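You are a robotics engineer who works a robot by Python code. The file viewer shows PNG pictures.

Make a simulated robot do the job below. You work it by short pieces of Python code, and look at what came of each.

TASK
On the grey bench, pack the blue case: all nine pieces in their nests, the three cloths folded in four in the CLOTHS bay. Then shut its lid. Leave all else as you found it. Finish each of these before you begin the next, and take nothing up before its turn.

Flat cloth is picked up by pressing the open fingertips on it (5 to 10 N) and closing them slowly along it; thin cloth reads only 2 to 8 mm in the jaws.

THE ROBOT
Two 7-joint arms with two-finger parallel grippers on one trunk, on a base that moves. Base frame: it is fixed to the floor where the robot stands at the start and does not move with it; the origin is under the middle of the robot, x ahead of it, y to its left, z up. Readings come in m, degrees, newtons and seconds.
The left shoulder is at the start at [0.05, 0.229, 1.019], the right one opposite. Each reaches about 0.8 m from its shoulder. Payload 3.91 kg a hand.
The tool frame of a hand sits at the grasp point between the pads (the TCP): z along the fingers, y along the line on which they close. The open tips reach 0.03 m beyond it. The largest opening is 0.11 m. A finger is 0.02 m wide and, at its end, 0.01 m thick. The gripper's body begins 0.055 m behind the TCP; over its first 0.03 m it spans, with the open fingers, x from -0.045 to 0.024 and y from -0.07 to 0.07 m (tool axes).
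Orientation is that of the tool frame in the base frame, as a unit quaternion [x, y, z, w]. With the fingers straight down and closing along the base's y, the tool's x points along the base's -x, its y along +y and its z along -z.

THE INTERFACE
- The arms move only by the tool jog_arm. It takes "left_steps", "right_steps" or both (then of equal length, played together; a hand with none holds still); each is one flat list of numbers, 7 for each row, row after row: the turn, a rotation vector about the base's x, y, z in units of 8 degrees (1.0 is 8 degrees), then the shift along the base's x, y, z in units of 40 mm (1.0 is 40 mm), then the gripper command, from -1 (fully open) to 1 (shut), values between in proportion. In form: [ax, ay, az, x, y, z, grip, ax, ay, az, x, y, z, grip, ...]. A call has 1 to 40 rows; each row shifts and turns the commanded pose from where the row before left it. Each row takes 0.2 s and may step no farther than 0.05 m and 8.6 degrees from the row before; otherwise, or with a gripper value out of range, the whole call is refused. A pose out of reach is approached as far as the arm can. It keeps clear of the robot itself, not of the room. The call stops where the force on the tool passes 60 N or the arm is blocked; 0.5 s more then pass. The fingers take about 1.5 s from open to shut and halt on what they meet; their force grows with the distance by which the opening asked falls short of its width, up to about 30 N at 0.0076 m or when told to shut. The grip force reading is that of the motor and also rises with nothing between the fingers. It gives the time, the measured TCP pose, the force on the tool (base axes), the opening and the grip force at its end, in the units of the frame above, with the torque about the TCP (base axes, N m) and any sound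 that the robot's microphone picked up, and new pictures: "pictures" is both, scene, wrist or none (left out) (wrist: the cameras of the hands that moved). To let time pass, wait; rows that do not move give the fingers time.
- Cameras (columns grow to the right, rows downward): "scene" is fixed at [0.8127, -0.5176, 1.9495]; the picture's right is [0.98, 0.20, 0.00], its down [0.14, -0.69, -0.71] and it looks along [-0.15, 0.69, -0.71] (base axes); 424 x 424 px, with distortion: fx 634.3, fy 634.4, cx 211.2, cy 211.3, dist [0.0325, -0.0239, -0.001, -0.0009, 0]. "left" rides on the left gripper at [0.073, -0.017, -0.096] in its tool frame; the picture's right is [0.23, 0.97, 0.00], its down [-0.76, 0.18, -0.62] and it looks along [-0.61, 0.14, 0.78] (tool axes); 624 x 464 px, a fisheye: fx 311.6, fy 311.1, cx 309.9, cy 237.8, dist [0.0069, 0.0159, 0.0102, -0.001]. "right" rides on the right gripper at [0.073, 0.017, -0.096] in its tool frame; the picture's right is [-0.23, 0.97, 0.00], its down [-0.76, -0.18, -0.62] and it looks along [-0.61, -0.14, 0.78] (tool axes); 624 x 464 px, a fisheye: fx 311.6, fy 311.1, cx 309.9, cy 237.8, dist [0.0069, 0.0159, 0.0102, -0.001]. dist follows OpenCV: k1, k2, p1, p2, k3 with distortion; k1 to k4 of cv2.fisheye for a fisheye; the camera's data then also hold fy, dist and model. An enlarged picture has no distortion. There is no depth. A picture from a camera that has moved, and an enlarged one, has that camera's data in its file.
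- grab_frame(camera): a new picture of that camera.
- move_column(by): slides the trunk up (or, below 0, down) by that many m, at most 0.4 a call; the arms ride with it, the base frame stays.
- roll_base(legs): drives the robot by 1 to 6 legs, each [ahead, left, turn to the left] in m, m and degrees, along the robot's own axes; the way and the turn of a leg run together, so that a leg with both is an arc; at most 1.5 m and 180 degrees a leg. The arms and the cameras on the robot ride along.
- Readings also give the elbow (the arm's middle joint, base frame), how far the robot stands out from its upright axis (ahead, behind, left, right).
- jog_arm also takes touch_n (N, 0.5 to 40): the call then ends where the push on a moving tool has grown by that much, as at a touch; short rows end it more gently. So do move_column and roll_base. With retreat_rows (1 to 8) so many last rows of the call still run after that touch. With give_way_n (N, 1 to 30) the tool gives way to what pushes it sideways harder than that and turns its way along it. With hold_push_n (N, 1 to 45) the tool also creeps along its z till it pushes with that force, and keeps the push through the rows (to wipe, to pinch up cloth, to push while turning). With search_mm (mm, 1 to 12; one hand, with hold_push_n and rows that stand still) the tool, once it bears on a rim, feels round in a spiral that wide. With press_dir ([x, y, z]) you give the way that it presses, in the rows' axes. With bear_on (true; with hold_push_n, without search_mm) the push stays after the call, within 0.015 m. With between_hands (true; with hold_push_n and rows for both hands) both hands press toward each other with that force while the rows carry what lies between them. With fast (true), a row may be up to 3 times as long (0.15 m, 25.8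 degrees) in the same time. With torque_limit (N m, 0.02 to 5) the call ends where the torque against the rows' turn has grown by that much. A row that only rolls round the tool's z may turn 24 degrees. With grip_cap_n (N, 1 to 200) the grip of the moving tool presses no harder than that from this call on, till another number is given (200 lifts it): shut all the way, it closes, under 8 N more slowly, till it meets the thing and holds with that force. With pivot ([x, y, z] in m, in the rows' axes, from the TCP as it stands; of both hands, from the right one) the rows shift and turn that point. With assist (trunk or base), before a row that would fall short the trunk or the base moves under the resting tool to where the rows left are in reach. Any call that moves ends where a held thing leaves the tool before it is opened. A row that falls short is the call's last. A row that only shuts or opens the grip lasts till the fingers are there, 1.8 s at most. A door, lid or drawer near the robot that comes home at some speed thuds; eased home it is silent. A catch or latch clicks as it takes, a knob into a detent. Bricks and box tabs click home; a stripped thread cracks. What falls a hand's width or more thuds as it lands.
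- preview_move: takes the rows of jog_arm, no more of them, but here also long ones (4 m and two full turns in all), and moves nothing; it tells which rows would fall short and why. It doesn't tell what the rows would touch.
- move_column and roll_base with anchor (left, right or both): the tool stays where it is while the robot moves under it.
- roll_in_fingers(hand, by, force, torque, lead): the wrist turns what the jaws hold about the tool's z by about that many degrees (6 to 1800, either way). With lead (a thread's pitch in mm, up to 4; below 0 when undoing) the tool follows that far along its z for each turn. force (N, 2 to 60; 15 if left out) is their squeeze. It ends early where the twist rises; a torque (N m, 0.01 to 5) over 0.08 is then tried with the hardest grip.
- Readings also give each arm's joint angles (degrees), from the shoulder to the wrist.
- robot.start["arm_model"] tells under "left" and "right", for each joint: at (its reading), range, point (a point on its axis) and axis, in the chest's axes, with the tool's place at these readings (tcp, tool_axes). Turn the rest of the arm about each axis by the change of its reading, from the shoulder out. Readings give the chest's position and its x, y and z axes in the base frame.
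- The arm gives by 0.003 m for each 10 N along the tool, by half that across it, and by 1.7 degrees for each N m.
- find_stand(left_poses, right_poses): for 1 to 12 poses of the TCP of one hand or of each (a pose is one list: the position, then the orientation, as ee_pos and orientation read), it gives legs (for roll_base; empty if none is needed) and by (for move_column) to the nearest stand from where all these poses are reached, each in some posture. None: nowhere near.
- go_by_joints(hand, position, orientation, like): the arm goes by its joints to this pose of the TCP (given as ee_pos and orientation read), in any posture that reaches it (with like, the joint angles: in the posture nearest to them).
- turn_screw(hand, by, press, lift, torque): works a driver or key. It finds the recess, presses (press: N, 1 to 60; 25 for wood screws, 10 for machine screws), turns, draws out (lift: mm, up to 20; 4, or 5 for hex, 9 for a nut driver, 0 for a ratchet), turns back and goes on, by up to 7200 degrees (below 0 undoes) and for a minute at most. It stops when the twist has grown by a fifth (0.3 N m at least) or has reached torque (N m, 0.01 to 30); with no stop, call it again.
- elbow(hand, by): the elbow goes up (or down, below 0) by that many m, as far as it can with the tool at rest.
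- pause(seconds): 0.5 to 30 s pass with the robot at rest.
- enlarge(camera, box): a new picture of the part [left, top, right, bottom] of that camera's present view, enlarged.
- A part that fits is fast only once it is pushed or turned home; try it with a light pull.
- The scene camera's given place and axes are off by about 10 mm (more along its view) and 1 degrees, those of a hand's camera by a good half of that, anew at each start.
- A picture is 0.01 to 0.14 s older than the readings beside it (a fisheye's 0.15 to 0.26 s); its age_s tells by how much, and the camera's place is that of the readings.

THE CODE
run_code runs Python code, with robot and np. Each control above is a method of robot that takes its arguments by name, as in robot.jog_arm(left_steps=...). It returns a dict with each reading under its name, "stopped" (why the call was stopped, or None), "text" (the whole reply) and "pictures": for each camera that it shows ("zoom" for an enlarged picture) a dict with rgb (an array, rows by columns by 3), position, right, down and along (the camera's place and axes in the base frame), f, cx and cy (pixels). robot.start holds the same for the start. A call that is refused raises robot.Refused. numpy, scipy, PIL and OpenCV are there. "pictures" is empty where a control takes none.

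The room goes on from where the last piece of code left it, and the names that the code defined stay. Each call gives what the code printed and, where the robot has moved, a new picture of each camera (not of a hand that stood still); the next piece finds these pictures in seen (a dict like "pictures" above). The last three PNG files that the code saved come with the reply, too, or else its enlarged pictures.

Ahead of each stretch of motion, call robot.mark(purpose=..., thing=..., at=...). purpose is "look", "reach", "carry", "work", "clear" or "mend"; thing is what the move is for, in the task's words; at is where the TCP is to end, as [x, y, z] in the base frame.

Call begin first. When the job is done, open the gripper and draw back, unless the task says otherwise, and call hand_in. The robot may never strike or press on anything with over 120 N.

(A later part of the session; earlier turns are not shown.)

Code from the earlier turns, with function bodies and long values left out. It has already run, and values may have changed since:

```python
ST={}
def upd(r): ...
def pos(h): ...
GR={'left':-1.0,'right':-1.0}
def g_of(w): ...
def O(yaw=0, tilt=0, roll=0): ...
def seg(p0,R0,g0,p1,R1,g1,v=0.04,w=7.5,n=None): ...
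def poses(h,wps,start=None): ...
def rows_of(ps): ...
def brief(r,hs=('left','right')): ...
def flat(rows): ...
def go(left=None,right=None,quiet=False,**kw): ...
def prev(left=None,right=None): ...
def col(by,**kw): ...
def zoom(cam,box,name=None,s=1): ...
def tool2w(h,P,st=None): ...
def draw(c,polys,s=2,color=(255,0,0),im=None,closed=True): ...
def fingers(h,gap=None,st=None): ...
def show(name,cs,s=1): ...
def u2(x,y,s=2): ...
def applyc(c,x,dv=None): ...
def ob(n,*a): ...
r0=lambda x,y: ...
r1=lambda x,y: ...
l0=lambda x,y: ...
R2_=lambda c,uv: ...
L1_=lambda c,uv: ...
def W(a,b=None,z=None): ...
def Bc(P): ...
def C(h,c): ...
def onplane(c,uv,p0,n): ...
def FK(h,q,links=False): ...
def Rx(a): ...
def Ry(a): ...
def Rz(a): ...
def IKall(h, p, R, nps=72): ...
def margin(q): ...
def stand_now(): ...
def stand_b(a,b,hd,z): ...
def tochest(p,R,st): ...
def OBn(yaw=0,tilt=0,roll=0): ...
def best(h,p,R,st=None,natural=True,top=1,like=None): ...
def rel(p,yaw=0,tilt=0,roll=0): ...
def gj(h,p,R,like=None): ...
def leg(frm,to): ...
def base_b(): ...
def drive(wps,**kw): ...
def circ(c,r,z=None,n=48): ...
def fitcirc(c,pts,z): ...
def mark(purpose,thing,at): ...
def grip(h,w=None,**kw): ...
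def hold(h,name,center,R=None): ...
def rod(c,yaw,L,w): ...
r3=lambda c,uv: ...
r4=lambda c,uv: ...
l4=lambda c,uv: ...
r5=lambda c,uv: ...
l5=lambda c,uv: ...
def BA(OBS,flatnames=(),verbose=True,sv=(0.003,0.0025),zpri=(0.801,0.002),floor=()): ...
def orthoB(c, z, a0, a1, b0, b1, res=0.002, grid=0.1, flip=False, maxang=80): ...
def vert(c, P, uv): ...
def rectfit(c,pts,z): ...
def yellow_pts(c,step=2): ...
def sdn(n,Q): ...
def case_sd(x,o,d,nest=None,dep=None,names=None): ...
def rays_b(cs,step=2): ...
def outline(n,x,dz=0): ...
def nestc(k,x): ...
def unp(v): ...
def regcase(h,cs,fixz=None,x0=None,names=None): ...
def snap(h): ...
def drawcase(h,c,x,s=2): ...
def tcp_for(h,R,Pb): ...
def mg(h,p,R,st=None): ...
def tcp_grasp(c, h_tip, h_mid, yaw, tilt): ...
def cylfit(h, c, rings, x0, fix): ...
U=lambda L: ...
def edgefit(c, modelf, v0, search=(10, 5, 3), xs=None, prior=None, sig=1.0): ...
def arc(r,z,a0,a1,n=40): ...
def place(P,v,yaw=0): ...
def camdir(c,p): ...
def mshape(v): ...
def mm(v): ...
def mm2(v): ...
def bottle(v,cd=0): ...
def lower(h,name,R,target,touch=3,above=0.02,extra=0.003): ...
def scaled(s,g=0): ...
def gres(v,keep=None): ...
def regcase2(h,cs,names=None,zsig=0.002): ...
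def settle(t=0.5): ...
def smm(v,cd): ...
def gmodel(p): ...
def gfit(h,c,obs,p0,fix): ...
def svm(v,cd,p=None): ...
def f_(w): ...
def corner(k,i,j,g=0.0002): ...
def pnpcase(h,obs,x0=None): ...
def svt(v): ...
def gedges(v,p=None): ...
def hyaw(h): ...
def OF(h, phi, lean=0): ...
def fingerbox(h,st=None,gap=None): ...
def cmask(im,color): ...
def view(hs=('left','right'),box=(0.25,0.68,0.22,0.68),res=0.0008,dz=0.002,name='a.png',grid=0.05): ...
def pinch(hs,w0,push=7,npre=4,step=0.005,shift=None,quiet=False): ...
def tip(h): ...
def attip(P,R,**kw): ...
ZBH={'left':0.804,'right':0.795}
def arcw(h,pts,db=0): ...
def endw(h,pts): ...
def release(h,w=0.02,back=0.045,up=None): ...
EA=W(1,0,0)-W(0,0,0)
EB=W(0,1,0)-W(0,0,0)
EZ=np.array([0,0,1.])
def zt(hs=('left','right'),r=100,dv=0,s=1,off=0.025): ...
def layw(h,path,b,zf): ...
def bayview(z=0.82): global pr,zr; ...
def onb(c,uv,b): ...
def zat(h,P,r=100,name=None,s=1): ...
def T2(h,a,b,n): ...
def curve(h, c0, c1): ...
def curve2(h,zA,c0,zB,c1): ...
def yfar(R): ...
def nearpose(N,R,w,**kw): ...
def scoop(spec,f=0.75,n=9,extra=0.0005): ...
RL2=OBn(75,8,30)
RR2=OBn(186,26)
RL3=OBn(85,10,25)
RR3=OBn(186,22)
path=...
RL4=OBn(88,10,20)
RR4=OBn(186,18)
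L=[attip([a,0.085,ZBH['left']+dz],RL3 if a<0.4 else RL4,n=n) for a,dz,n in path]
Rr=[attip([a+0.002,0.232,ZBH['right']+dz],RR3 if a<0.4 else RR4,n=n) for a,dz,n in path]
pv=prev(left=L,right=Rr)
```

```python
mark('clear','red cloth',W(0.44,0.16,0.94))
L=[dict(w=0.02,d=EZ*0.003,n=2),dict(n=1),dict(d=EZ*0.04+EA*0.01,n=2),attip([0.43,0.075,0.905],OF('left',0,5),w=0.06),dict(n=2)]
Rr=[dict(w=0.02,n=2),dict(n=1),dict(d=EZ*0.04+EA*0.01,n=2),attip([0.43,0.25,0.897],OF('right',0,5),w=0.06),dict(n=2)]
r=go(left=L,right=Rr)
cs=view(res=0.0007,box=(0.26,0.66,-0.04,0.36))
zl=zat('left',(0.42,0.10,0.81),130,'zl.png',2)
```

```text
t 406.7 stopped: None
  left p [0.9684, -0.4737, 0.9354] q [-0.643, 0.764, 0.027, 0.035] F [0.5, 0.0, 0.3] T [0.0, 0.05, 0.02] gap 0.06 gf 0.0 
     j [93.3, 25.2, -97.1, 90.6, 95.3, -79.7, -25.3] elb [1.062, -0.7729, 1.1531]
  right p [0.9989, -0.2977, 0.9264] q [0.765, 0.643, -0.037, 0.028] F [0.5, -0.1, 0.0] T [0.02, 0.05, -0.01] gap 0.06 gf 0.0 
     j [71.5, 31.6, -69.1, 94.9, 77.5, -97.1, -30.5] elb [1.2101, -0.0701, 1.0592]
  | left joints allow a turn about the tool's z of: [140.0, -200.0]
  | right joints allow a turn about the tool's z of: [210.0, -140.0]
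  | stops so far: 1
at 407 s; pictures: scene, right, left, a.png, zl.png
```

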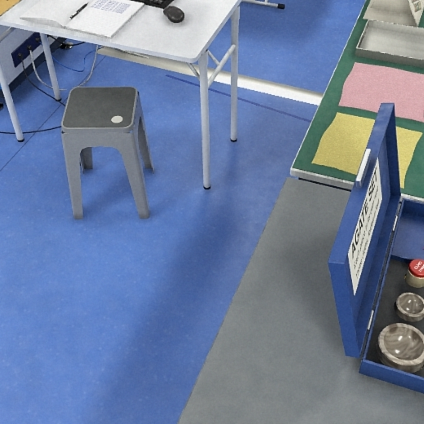

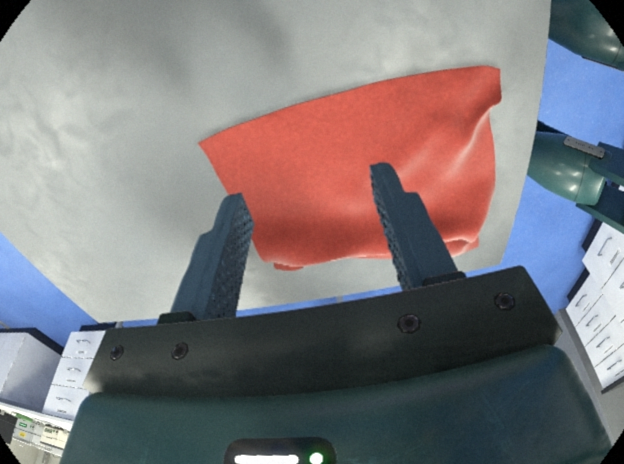

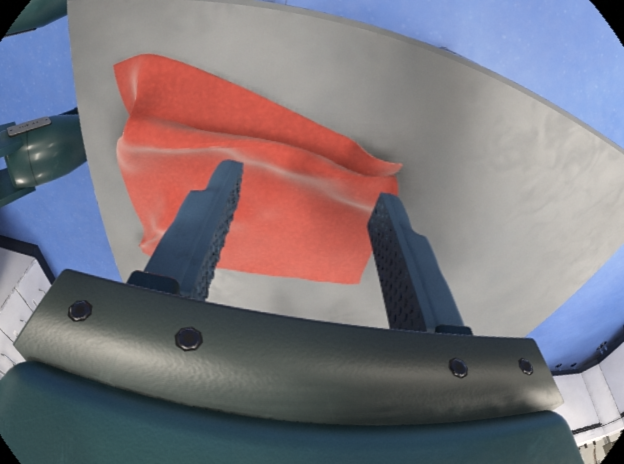

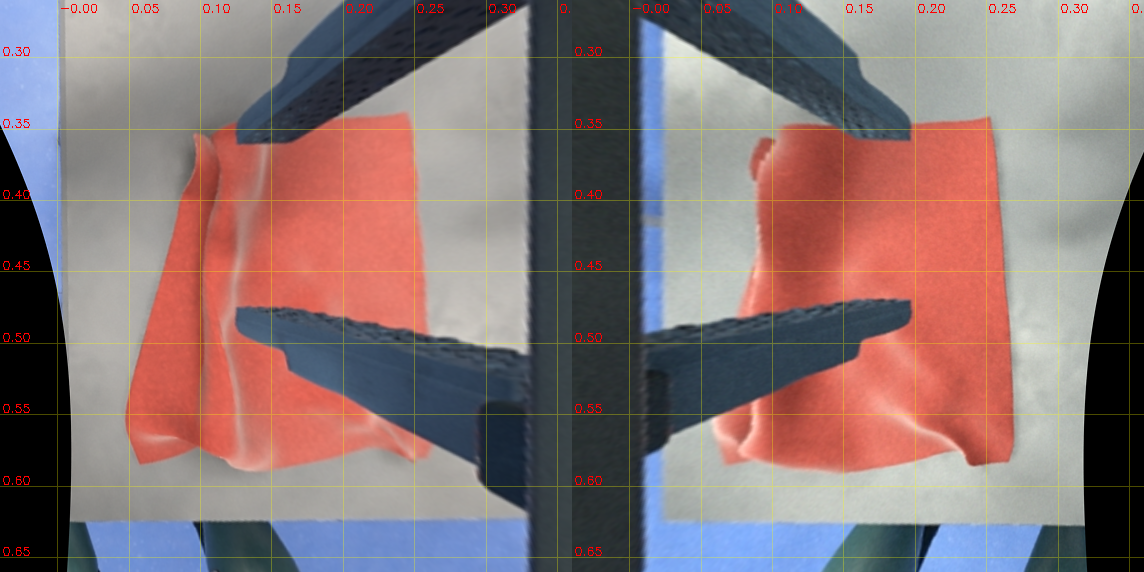

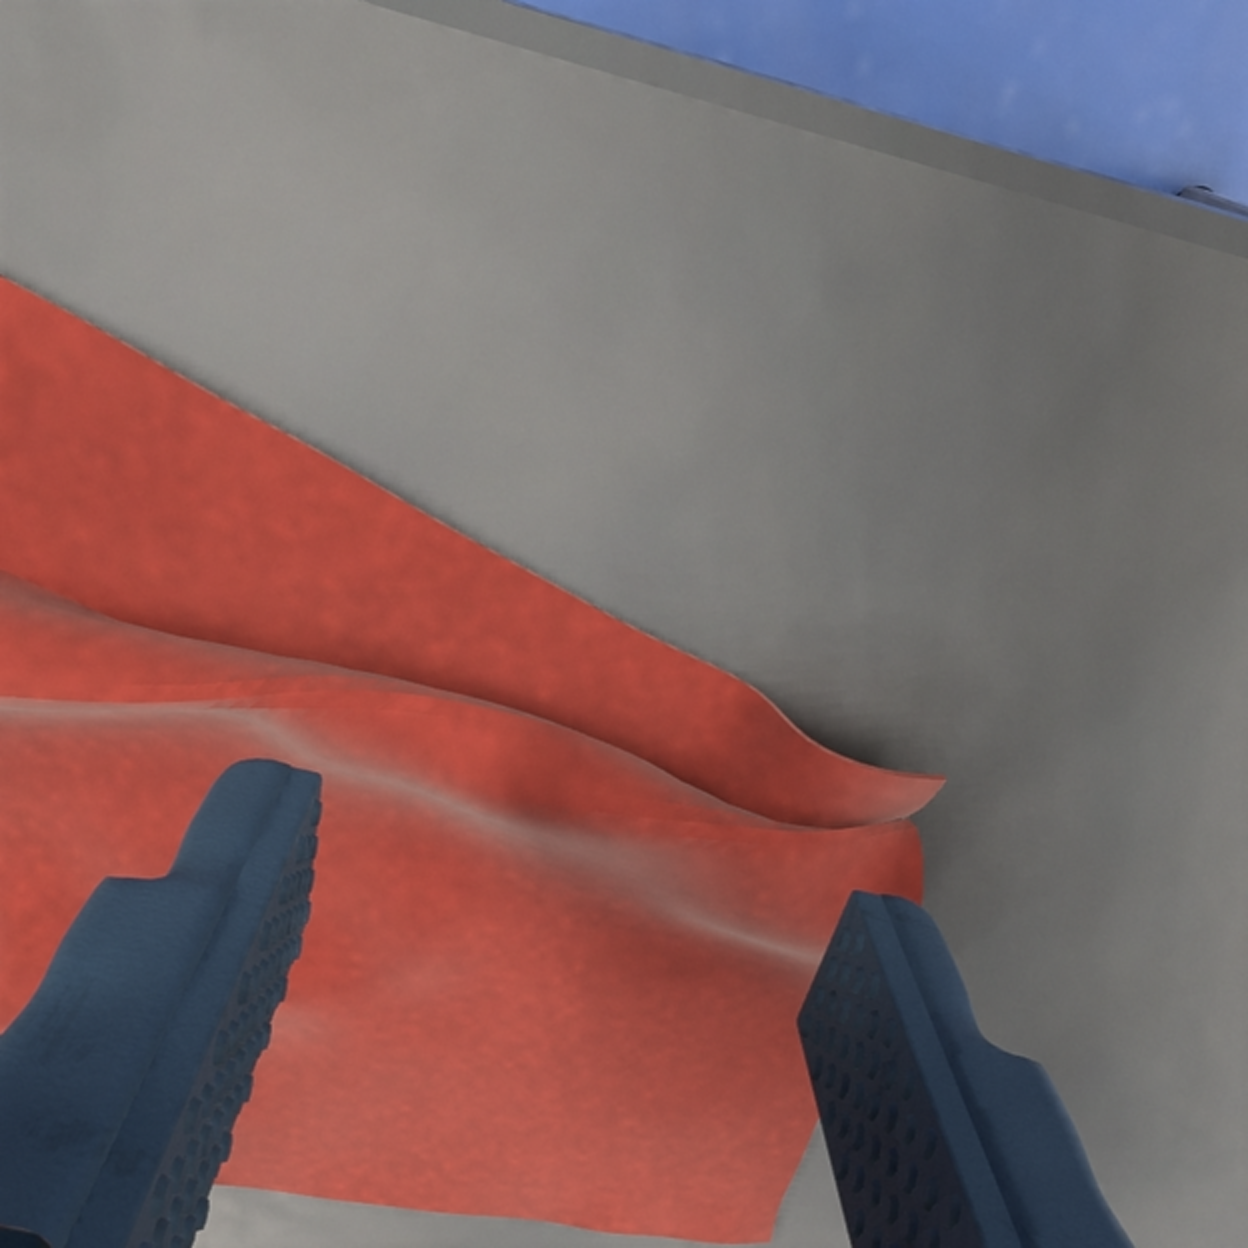

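```python
mark('work','red cloth',W(0.4525,0.175,0.833))
r=go(left=[attip([0.4525,0.078,ZBH['left']+0.035],OBn(82),w=0.08,v=0.03),attip([0.4525,0.0805,ZBH['left']+0.008],OBn(82),v=0.015)],
     right=[attip([0.4525,0.244,ZBH['right']+0.035],OBn(275),w=0.08,v=0.03),attip([0.4525,0.244,ZBH['right']+0.008],OBn(275),v=0.015)],quiet=True)
n=9;g=g_of(0.08)
rl=[[0,0,0,0,0,0,g]]*3+[[0,0,14/8/n,*(-EB*0.022/n/0.04),g]]*n+[[0,0,0,0,0,0,g]]
rr=[[0,0,0,0,0,0,g]]*3+[[0,0,-6/8/n,*(EB*0.048/n/0.04),g]]*n+[[0,0,0,0,0,0,g]]
r=upd(robot.jog_arm(left_steps=flat(rl),right_steps=flat(rr),hold_push_n=5));brief(r,('left','right'));print(tip('left'),tip('right'))
cs=view(res=0.0007,box=(0.26,0.66,-0.04,0.36))
```

```text
t 411.2 stopped: None
  left p [0.9877, -0.4916, 0.8358] q [-0.684, 0.73, 0.002, -0.001] F [0.6, 0.7, 5.2] T [0.05, -0.01, 0.06] gap 0.08 gf 0.3 
     j [85.4, 24.4, -104.5, 92.4, 84.7, -73.7, -14.6] elb [1.063, -0.7702, 1.1111]
  right p [1.0278, -0.2626, 0.8278] q [0.771, 0.637, -0.001, 0.002] F [0.4, -2.3, 3.7] T [-0.05, -0.04, -0.07] gap 0.08 gf 0.0 
     j [63.3, 36.8, -76.3, 97.0, 69.0, -89.7, -31.3] elb [1.2413, -0.0521, 1.0259]
  | left joints allow a turn about the tool's z of: [150.0, -190.0]
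  | right joints allow a turn about the tool's z of: [220.0, -140.0]
  | stops so far: 1
[0.4518 0.0586 0.8058] [0.4525 0.2909 0.7978]
at 411 s; pictures: scene, right, left, a.png
```

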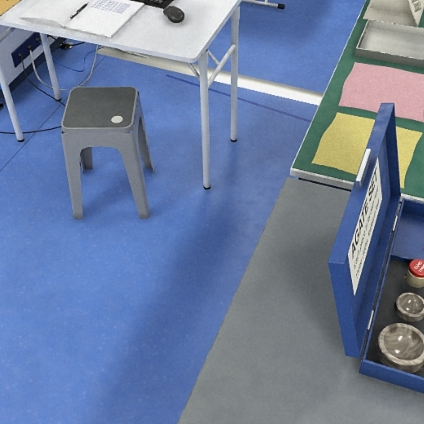

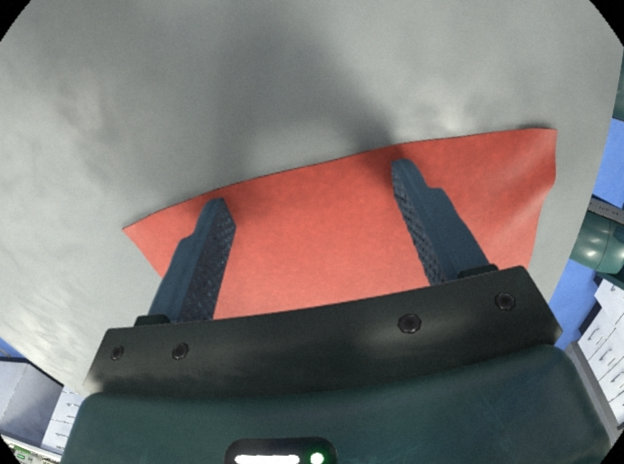

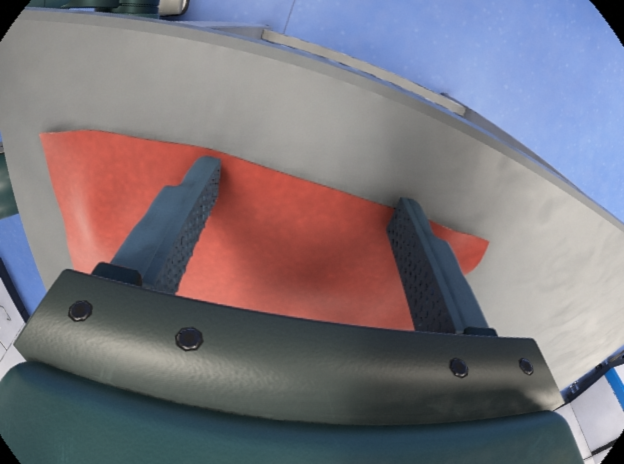

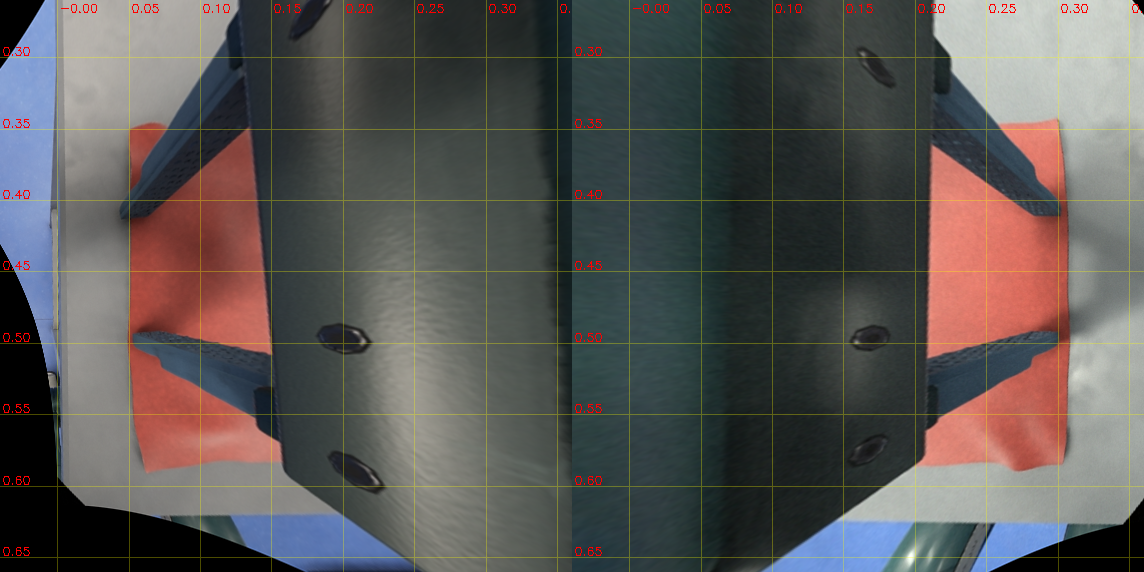

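```python
mark('reach','red cloth',W(0.467,0.178,0.833))
r=go(left=[dict(d=EZ*0.018,n=2),attip([0.468,0.081,ZBH['left']+0.022],OF('left',0),w=0.04,n=3),attip([0.468,0.081,ZBH['left']+0.008],OF('left',0),n=2)],
     right=[dict(d=EZ*0.018,n=2),attip([0.465,0.276,ZBH['right']+0.022],OF('right',0),w=0.04,n=3),attip([0.465,0.276,ZBH['right']+0.008],OF('right',0),n=2)],quiet=True)
r=pinch(('left','right'),0.04,push=7,npre=3)
print(tip('left'),tip('right'))
cs=view(res=0.0007,box=(0.26,0.66,-0.04,0.36))
```

```text
t 421.6 stopped: None
  left p [1.0081, -0.4727, 0.8356] q [-0.643, 0.765, 0.0, 0.0] F [0.7, -1.2, 6.9] T [-0.06, 0.11, 0.01] gap 0.0025 gf 11.0 
     j [84.6, 21.9, -103.7, 94.0, 83.7, -74.8, -16.6] elb [1.0611, -0.7568, 1.1059]
  right p [1.0377, -0.2786, 0.8277] q [0.765, 0.644, 0.002, -0.004] F [1.3, 0.6, 6.1] T [0.09, 0.01, 0.0] gap 0.0025 gf 14.4 
     j [62.7, 35.6, -76.7, 99.6, 67.5, -90.8, -28.6] elb [1.2389, -0.0569, 1.0219]
  | left joints allow a turn about the tool's z of: [150.0, -190.0]
  | right joints allow a turn about the tool's z of: [220.0, -140.0]
  | stops so far: 1
[0.4688 0.0807 0.8056] [0.4648 0.2772 0.7977]
at 422 s; pictures: scene, right, left, a.png
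```

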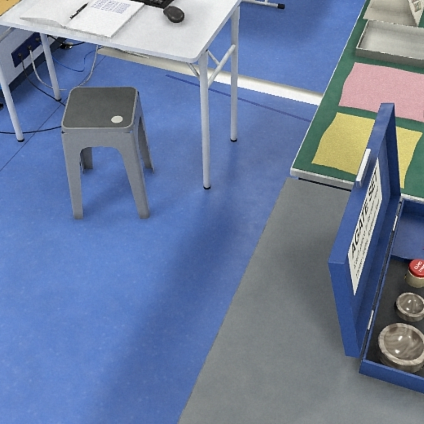

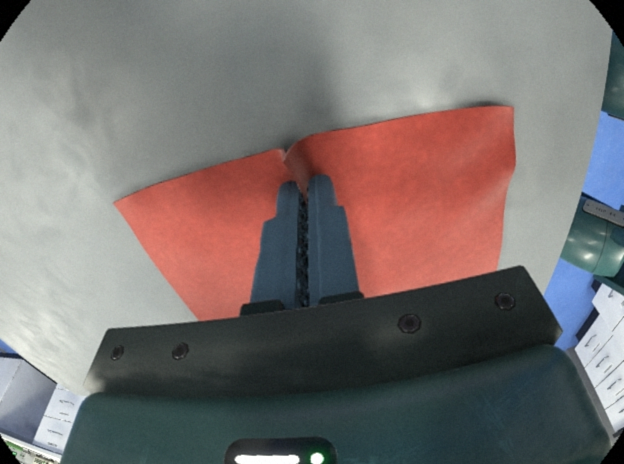

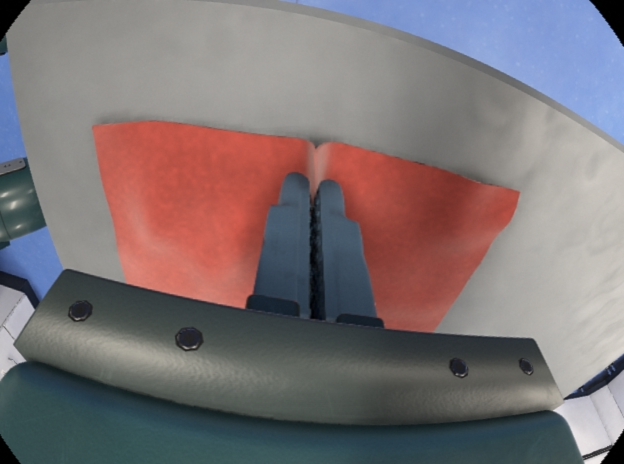

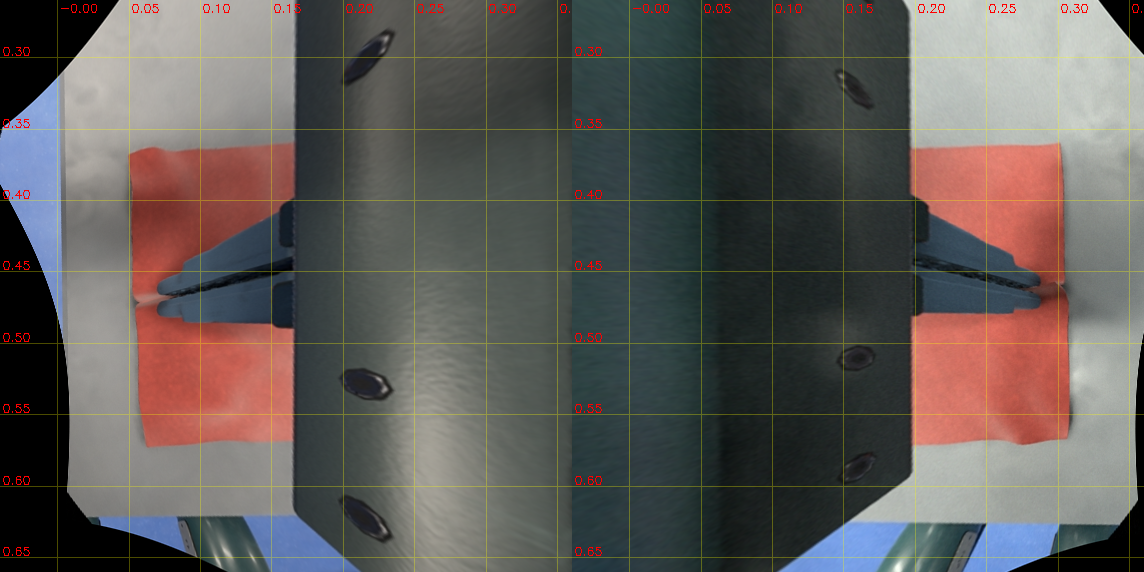

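```python
mark('work','red cloth',W(0.515,0.178,0.837))
path=[(0.463,0.06,0,3),(0.43,0.115,0,3),(0.385,0.135,0,3),(0.365,0.13,0,2),(0.375,0.114,5,2),(0.40,0.092,12,2),(0.425,0.068,20,2),(0.45,0.045,28,2),(0.475,0.026,35,2),(0.495,0.014,40,2)]
L=endw('left',[(a+0.002,0.0805,dz,ph,n) for a,dz,ph,n in path]); Rr=endw('right',[(a,0.2785,dz,ph,n) for a,dz,ph,n in path])
r=go(left=L+[dict(n=1)],right=Rr+[dict(n=1)])
zt(r=150,dv=0)
```

```text
t 426.6 stopped: None
  left p [1.0544, -0.4808, 0.8378] q [-0.606, 0.72, 0.26, -0.218] F [0.5, 0.2, 0.7] T [-0.03, -0.05, 0.03] gap 0.0025 gf 11.2 
     j [83.8, 21.4, -117.6, 123.6, 29.8, -84.6, 26.8] elb [1.062, -0.7559, 1.099]
  right p [1.0872, -0.285, 0.8285] q [0.718, 0.607, -0.222, -0.258] F [0.2, -0.1, 0.1] T [-0.01, -0.02, 0.02] gap 0.0025 gf 14.6 
     j [52.1, 46.6, -88.3, 130.5, 13.6, -83.8, -2.6] elb [1.3022, -0.0199, 1.0]
  | left joints allow a turn about the tool's z of: [230.0, -220.0]
  | right joints allow a turn about the tool's z of: [240.0, -220.0]
  | stops so far: 1
at 427 s; pictures: scene, right, left, zleft.png, zright.png
```

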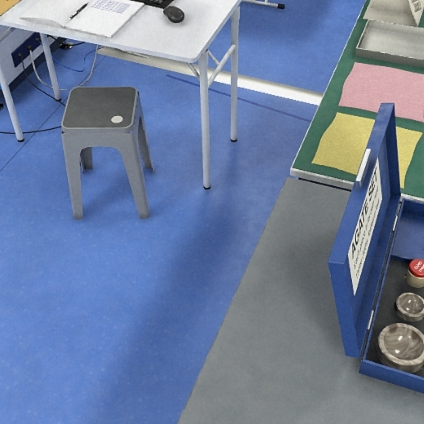

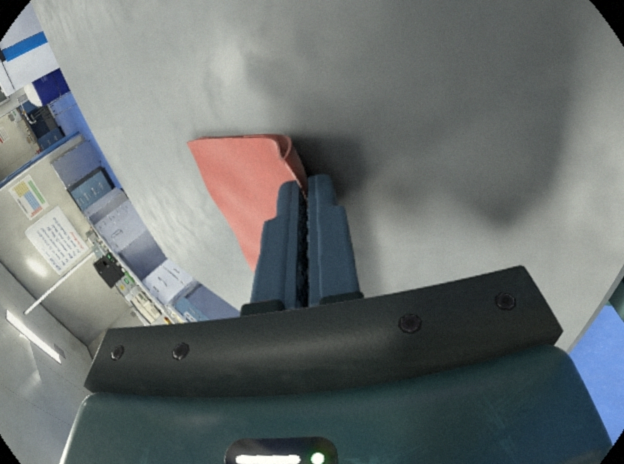

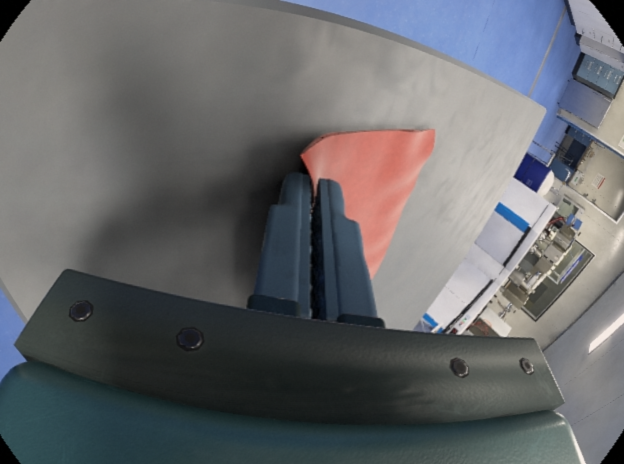

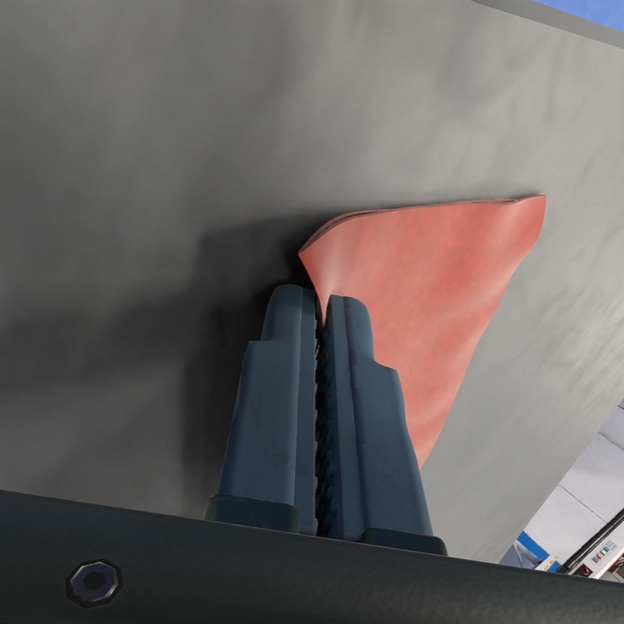

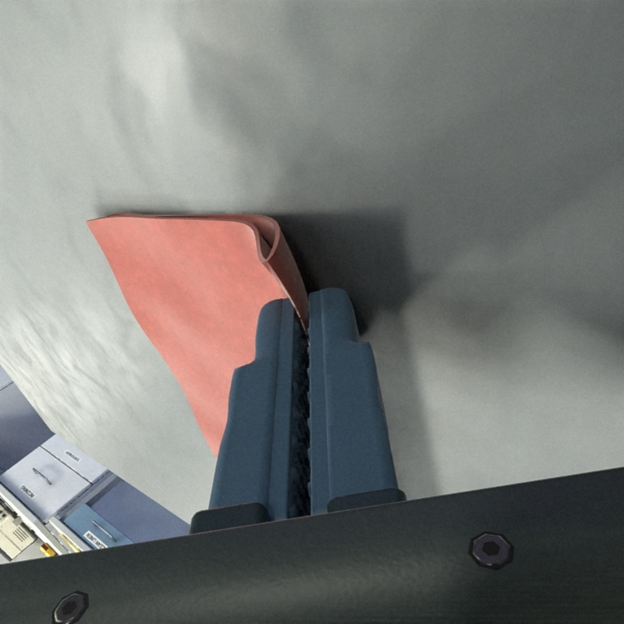

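```python
mark('clear','red cloth',W(0.48,0.18,0.93))
L=[dict(d=EZ*0.002,n=1)]+release('left',0.02,0.04)+[attip([0.51,-0.02,0.95],OBn(100,35,0),w=0.08)]
Rr=[dict(d=EZ*0.002,n=1)]+release('right',0.02,0.04)+[attip([0.49,0.23,ZBH['right']+0.09],OBn(235,5,-10),w=0.05),attip([0.45,0.183,ZBH['right']+0.07],OBn(180,0,0),wv=8.3,w=0.068),dict(n=2)]
r=go(left=L,right=Rr)
cs=view(res=0.0006,box=(0.31,0.59,-0.02,0.36))
zl=zat('left',(0.45,0.16,0.81),80,'zl.png',1)
```

```text
t 431.4 stopped: None
  left p [1.0314, -0.5966, 0.9738] q [0.677, -0.672, -0.213, -0.213] F [0.0, 0.1, 0.4] T [-0.03, -0.08, 0.04] gap 0.0794 gf 0.0 
     j [97.0, 67.8, -99.9, 121.3, 108.8, -55.1, -33.0] elb [1.1861, -0.9629, 1.152]
  right p [1.0067, -0.3689, 0.8944] q [0.996, -0.086, 0.005, 0.001] F [0.6, -0.3, 0.0] T [0.04, 0.06, 0.0] gap 0.0684 gf 0.0 
     j [68.4, 18.9, -71.5, 91.1, 70.1, -101.1, 67.1] elb [1.181, -0.1301, 1.034]
  | left joints allow a turn about the tool's z of: [140.0, -220.0]
  | right joints allow a turn about the tool's z of: [110.0, -240.0]
  | stops so far: 1
at 431 s; pictures: scene, right, left, a.png, zl.png
```

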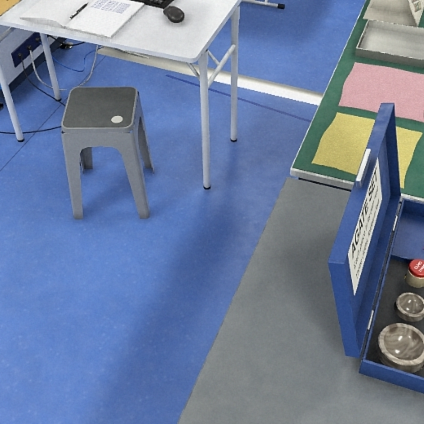

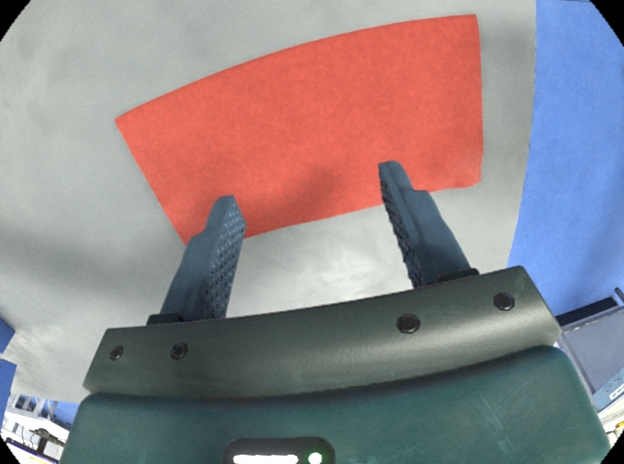

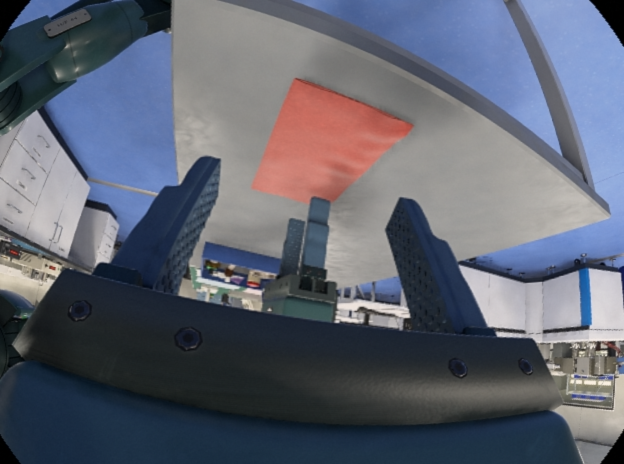

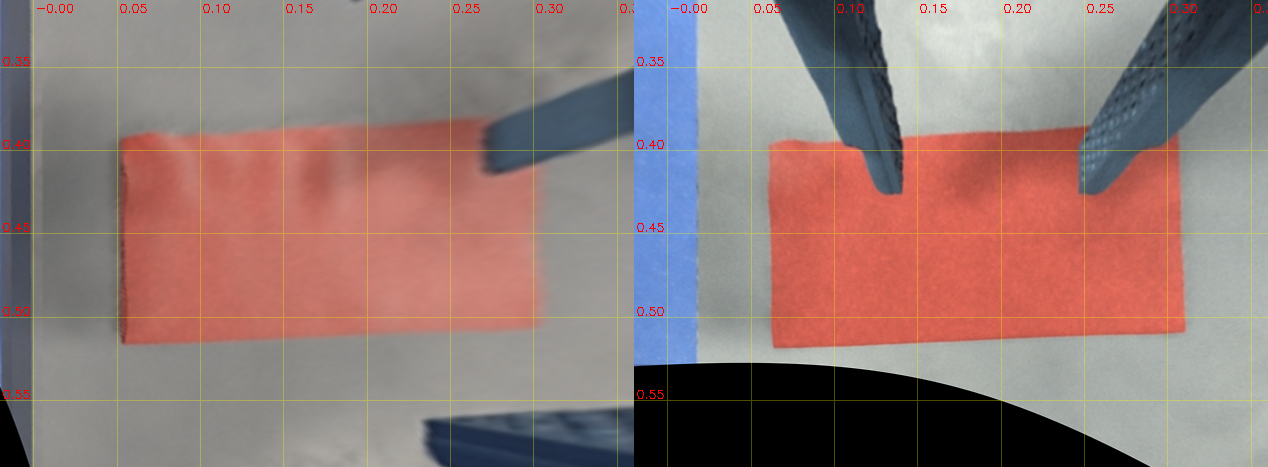

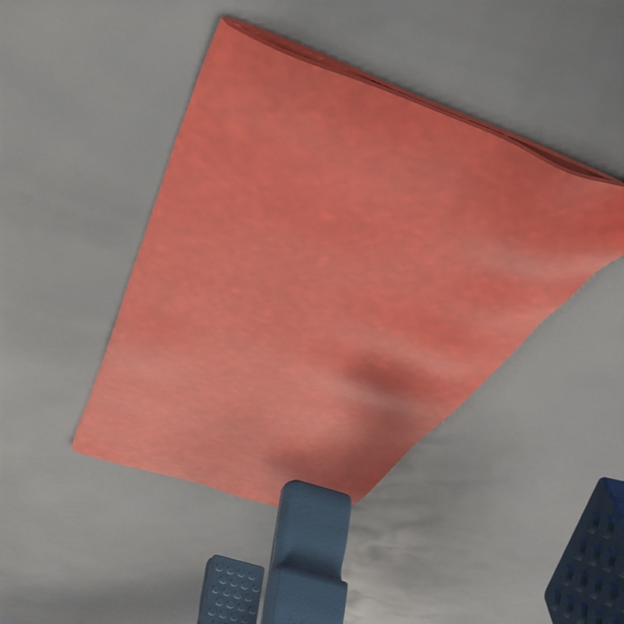

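```python
mark('reach','red cloth',W(0.453,0.185,0.828))
Rq=OBn(182)
r=go(right=[attip([0.453,0.185,ZBH['right']+0.025],Rq,w=0.068,v=0.03),attip([0.453,0.185,ZBH['right']+0.009],Rq,n=2)],quiet=True)
ws=[0.068]*3+[0.064,0.06,0.056,0.052,0.048,0.044]
r=upd(robot.jog_arm(right_steps=flat([[0,0,0,0,0,0,g_of(w)] for w in ws]),hold_push_n=8));GR['right']=g_of(0.044);brief(r,('right',));print(tip('right'))
cs=view(res=0.0006,box=(0.31,0.59,-0.02,0.36))
zl=zat('left',(0.45,0.16,0.81),80,'zl.png',1)
zr=zoom('right',[190,60,430,300],'zr.png',1)
```

```text
t 435.1 stopped: None
  right p [1.0096, -0.3672, 0.8279] q [0.998, -0.068, -0.003, -0.005] F [1.8, 0.9, 7.9] T [0.15, -0.01, 0.01] gap 0.0441 gf 0.7 
     j [62.6, 19.2, -75.4, 89.0, 63.5, -94.3, 63.6] elb [1.1941, -0.1309, 1.005]
  | right joints allow a turn about the tool's z of: [130.0, -240.0]
  | stops so far: 1
[0.4521 0.1852 0.7979]
at 435 s; pictures: scene, right, a.png, zl.png, zr.png
```

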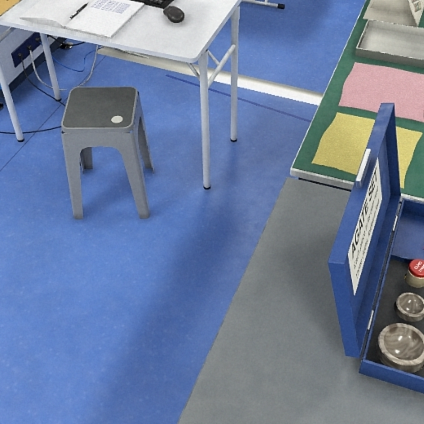

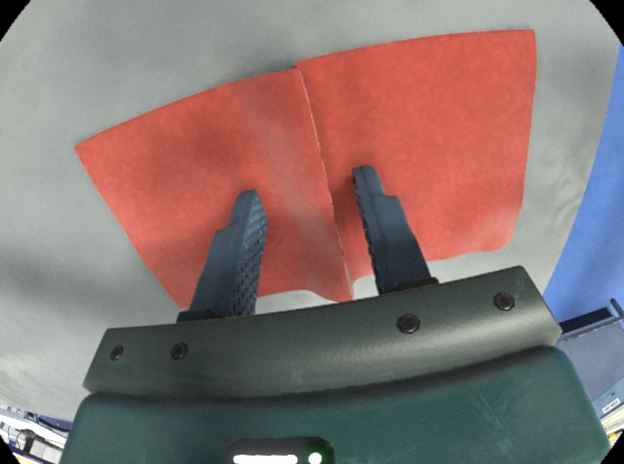

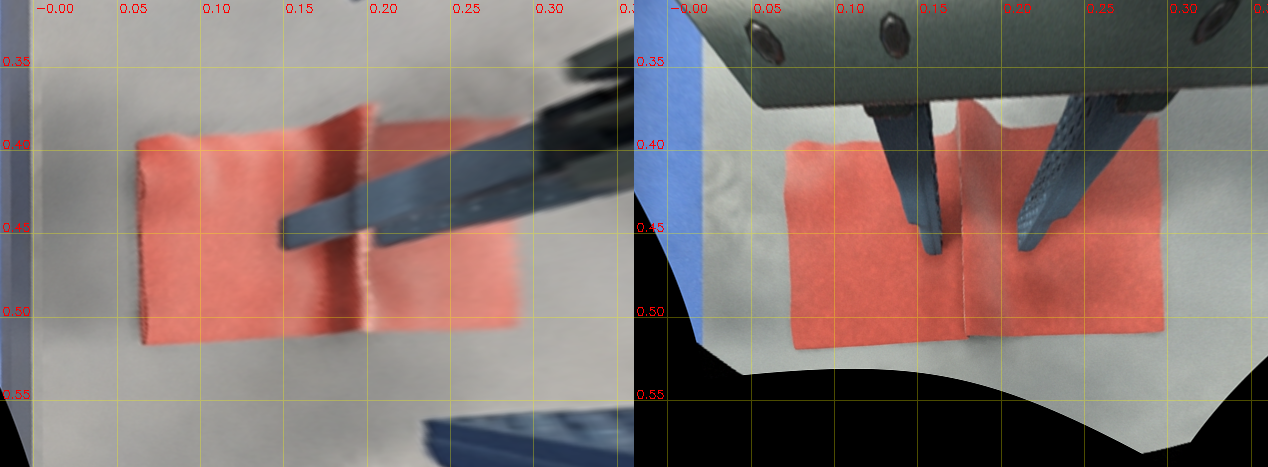

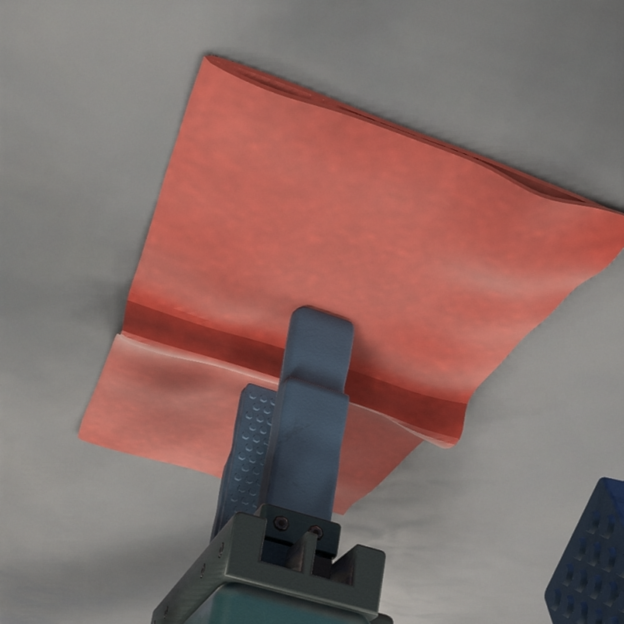

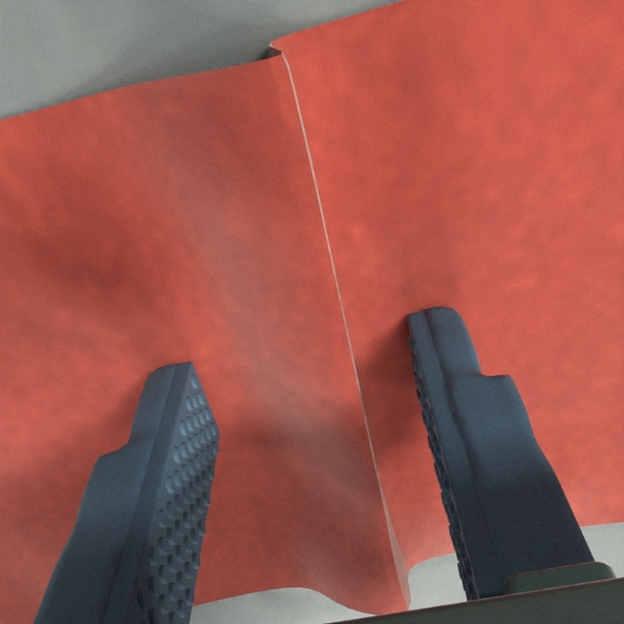

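```python
mark('reach','red cloth',W(0.452,0.185,0.828))
r=go(right=[attip([0.452,0.185,ZBH['right']+0.018],Rq,n=2),dict(w=0.023,n=2),dict(n=1)],quiet=True)
zr=zoom('right',[190,60,430,300],'zr.png',1); c=C('right',zr)
cs=view(res=0.0006,box=(0.31,0.59,-0.02,0.36))
```

```text
at 437 s; pictures: scene, right, zr.png, a.png
```

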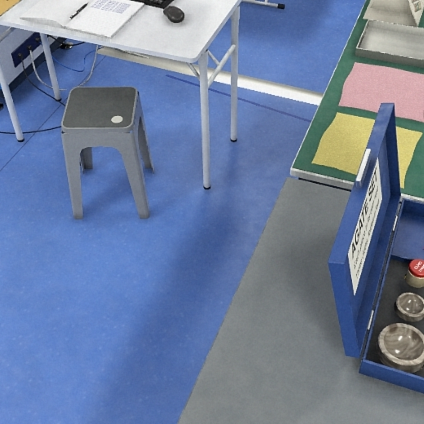

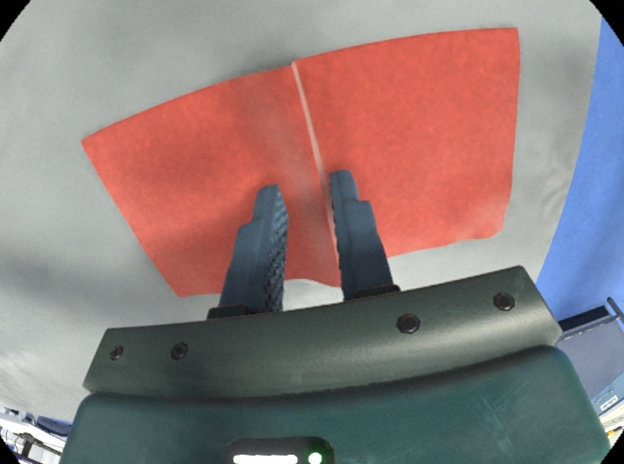

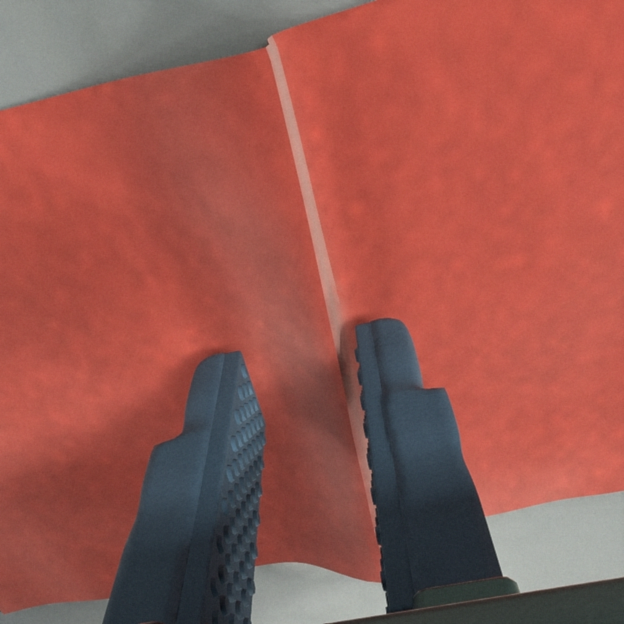

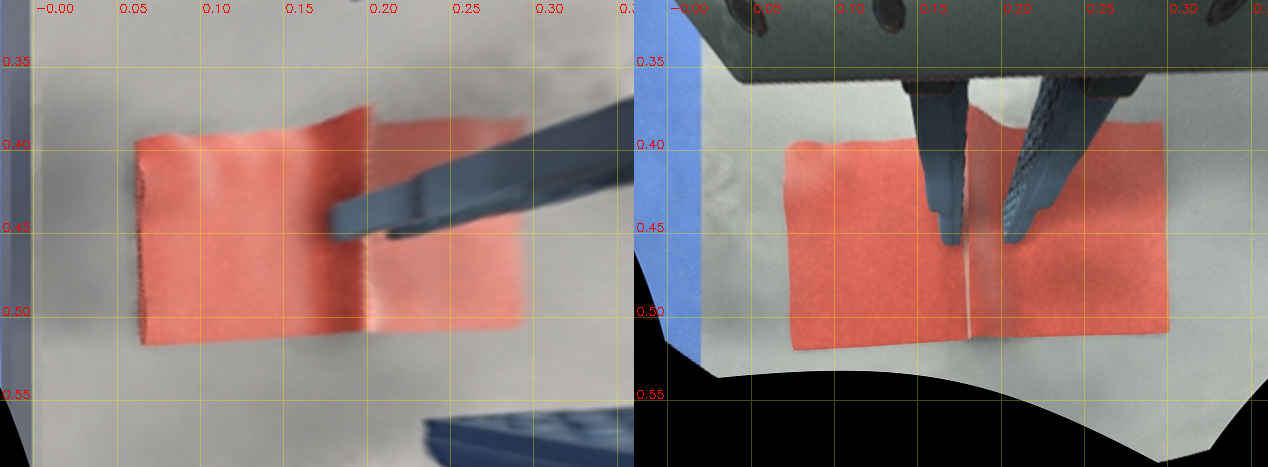

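```python
r=go(right=[attip([0.452,0.184,ZBH['right']+0.007],Rq,n=2)],quiet=True)
r=pinch(('right',),0.023,push=7,npre=2,step=0.004)
zr=zoom('right',[190,60,430,300],'zr.png',1)
if 0.003<ST['right_finger_gap']<0.0065:
    mark('carry','red cloth',W(0.452,0.185,0.975))
    r=go(right=[attip([0.452,0.184,ZBH['right']+0.15],Rq,v=0.02),dict(n=2)])
    zt(('right',),r=130)
zl=zat('left',(0.45,0.18,pos('right')[2]-0.07),90,'zl.png',1)
```

```text
t 440.8 stopped: None
  right p [1.0086, -0.3681, 0.8277] q [0.998, -0.066, -0.003, 0.001] F [1.0, 0.5, 6.6] T [0.11, 0.03, 0.03] gap 0.0046 gf 29.8 
     j [62.2, 19.1, -74.8, 88.8, 63.6, -94.1, 63.0] elb [1.1939, -0.1322, 1.0038]
  | right joints allow a turn about the tool's z of: [130.0, -240.0]
  | stops so far: 1
t 442.9 stopped: None
  right p [1.0104, -0.3675, 0.9719] q [0.998, -0.071, 0.001, -0.001] F [0.5, 0.0, -0.2] T [0.03, 0.06, 0.01] gap 0.0046 gf 30.1 
     j [82.6, 20.8, -76.4, 93.4, 83.7, -101.4, 69.6] elb [1.169, -0.118, 1.1059]
  | right joints allow a turn about the tool's z of: [100.0, -240.0]
  | stops so far: 1
at 445 s; pictures: scene, right, zr.png, zright.png, zl.png
```

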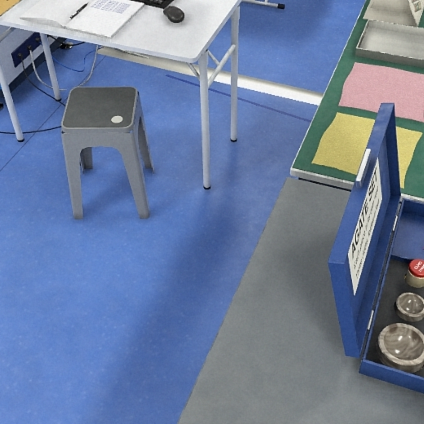

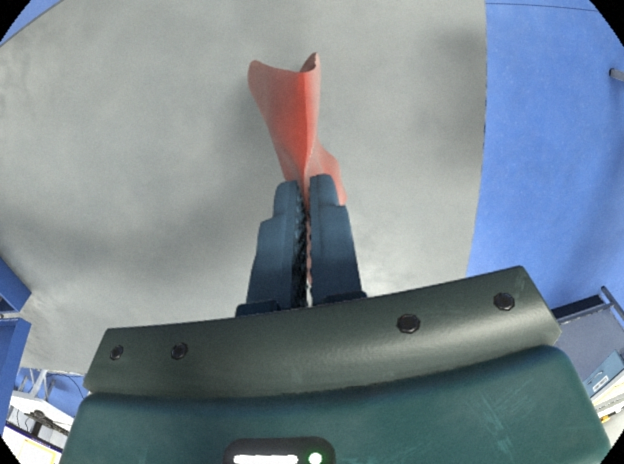

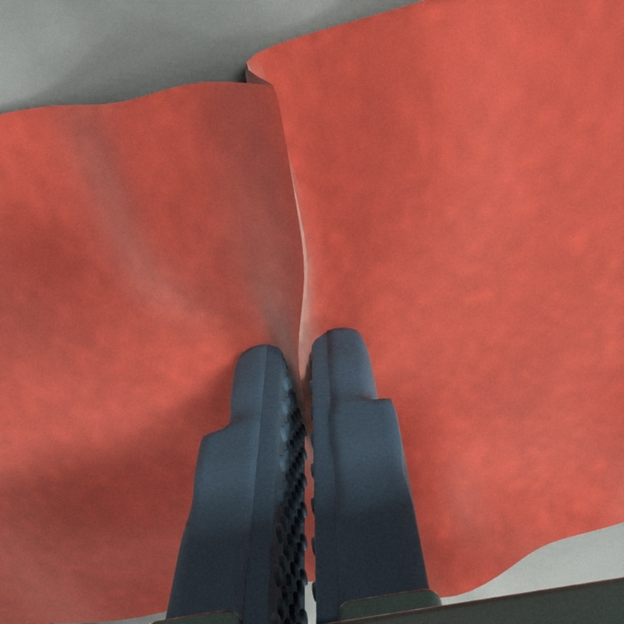

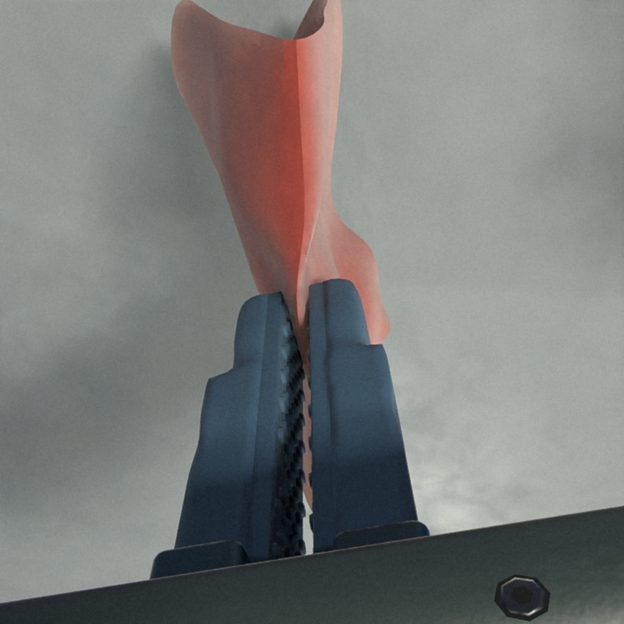

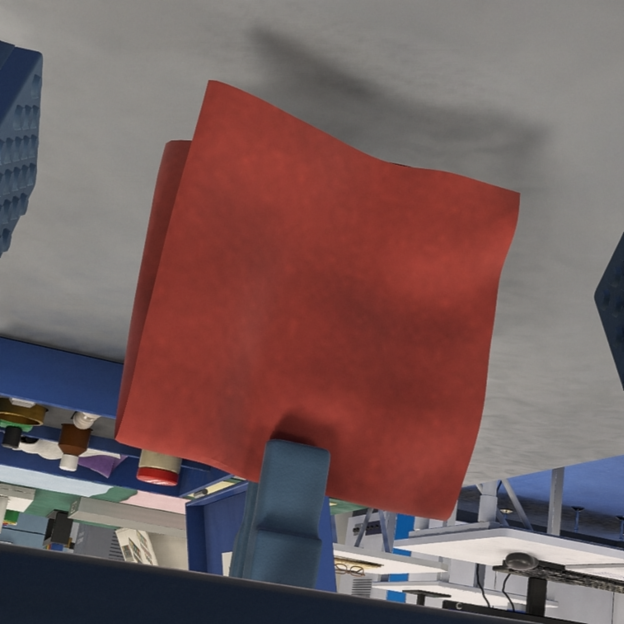

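```python
mark('carry','red cloth',W(0.42,1.122,1.03))
bb=base_b()[1]
r=go(right=[attip([0.37,bb+0.375,1.005],OF('right',3),v=0.035)],quiet=True)
r=drive([(0.975,0.745,180)])
settle(0.5); print(tip('right'))
pr=snap('right')
show('a.png',[orthoB(C('right',pr),0.845,0.2,0.65,0.9,1.35,0.001,0.05,True),orthoB(C('right',pr),0.815,0.2,0.65,0.9,1.35,0.001,0.05,True)])
zl=zoom('left',[230,210,340,320],'zl.png',1)
```

```text
legs [[-0.062, -0.602, -0.2]]
t 454.0 stopped: None
  | stops so far: 1
base(bench) [  0.9715   0.7316 180.8   ] [0.6, 0.3, 0.57, 0.53] [1.6133, 0.0841, 1.138]
[0.423  1.1078 1.0055]
at 455 s; pictures: scene, right, left, a.png, zl.png
```

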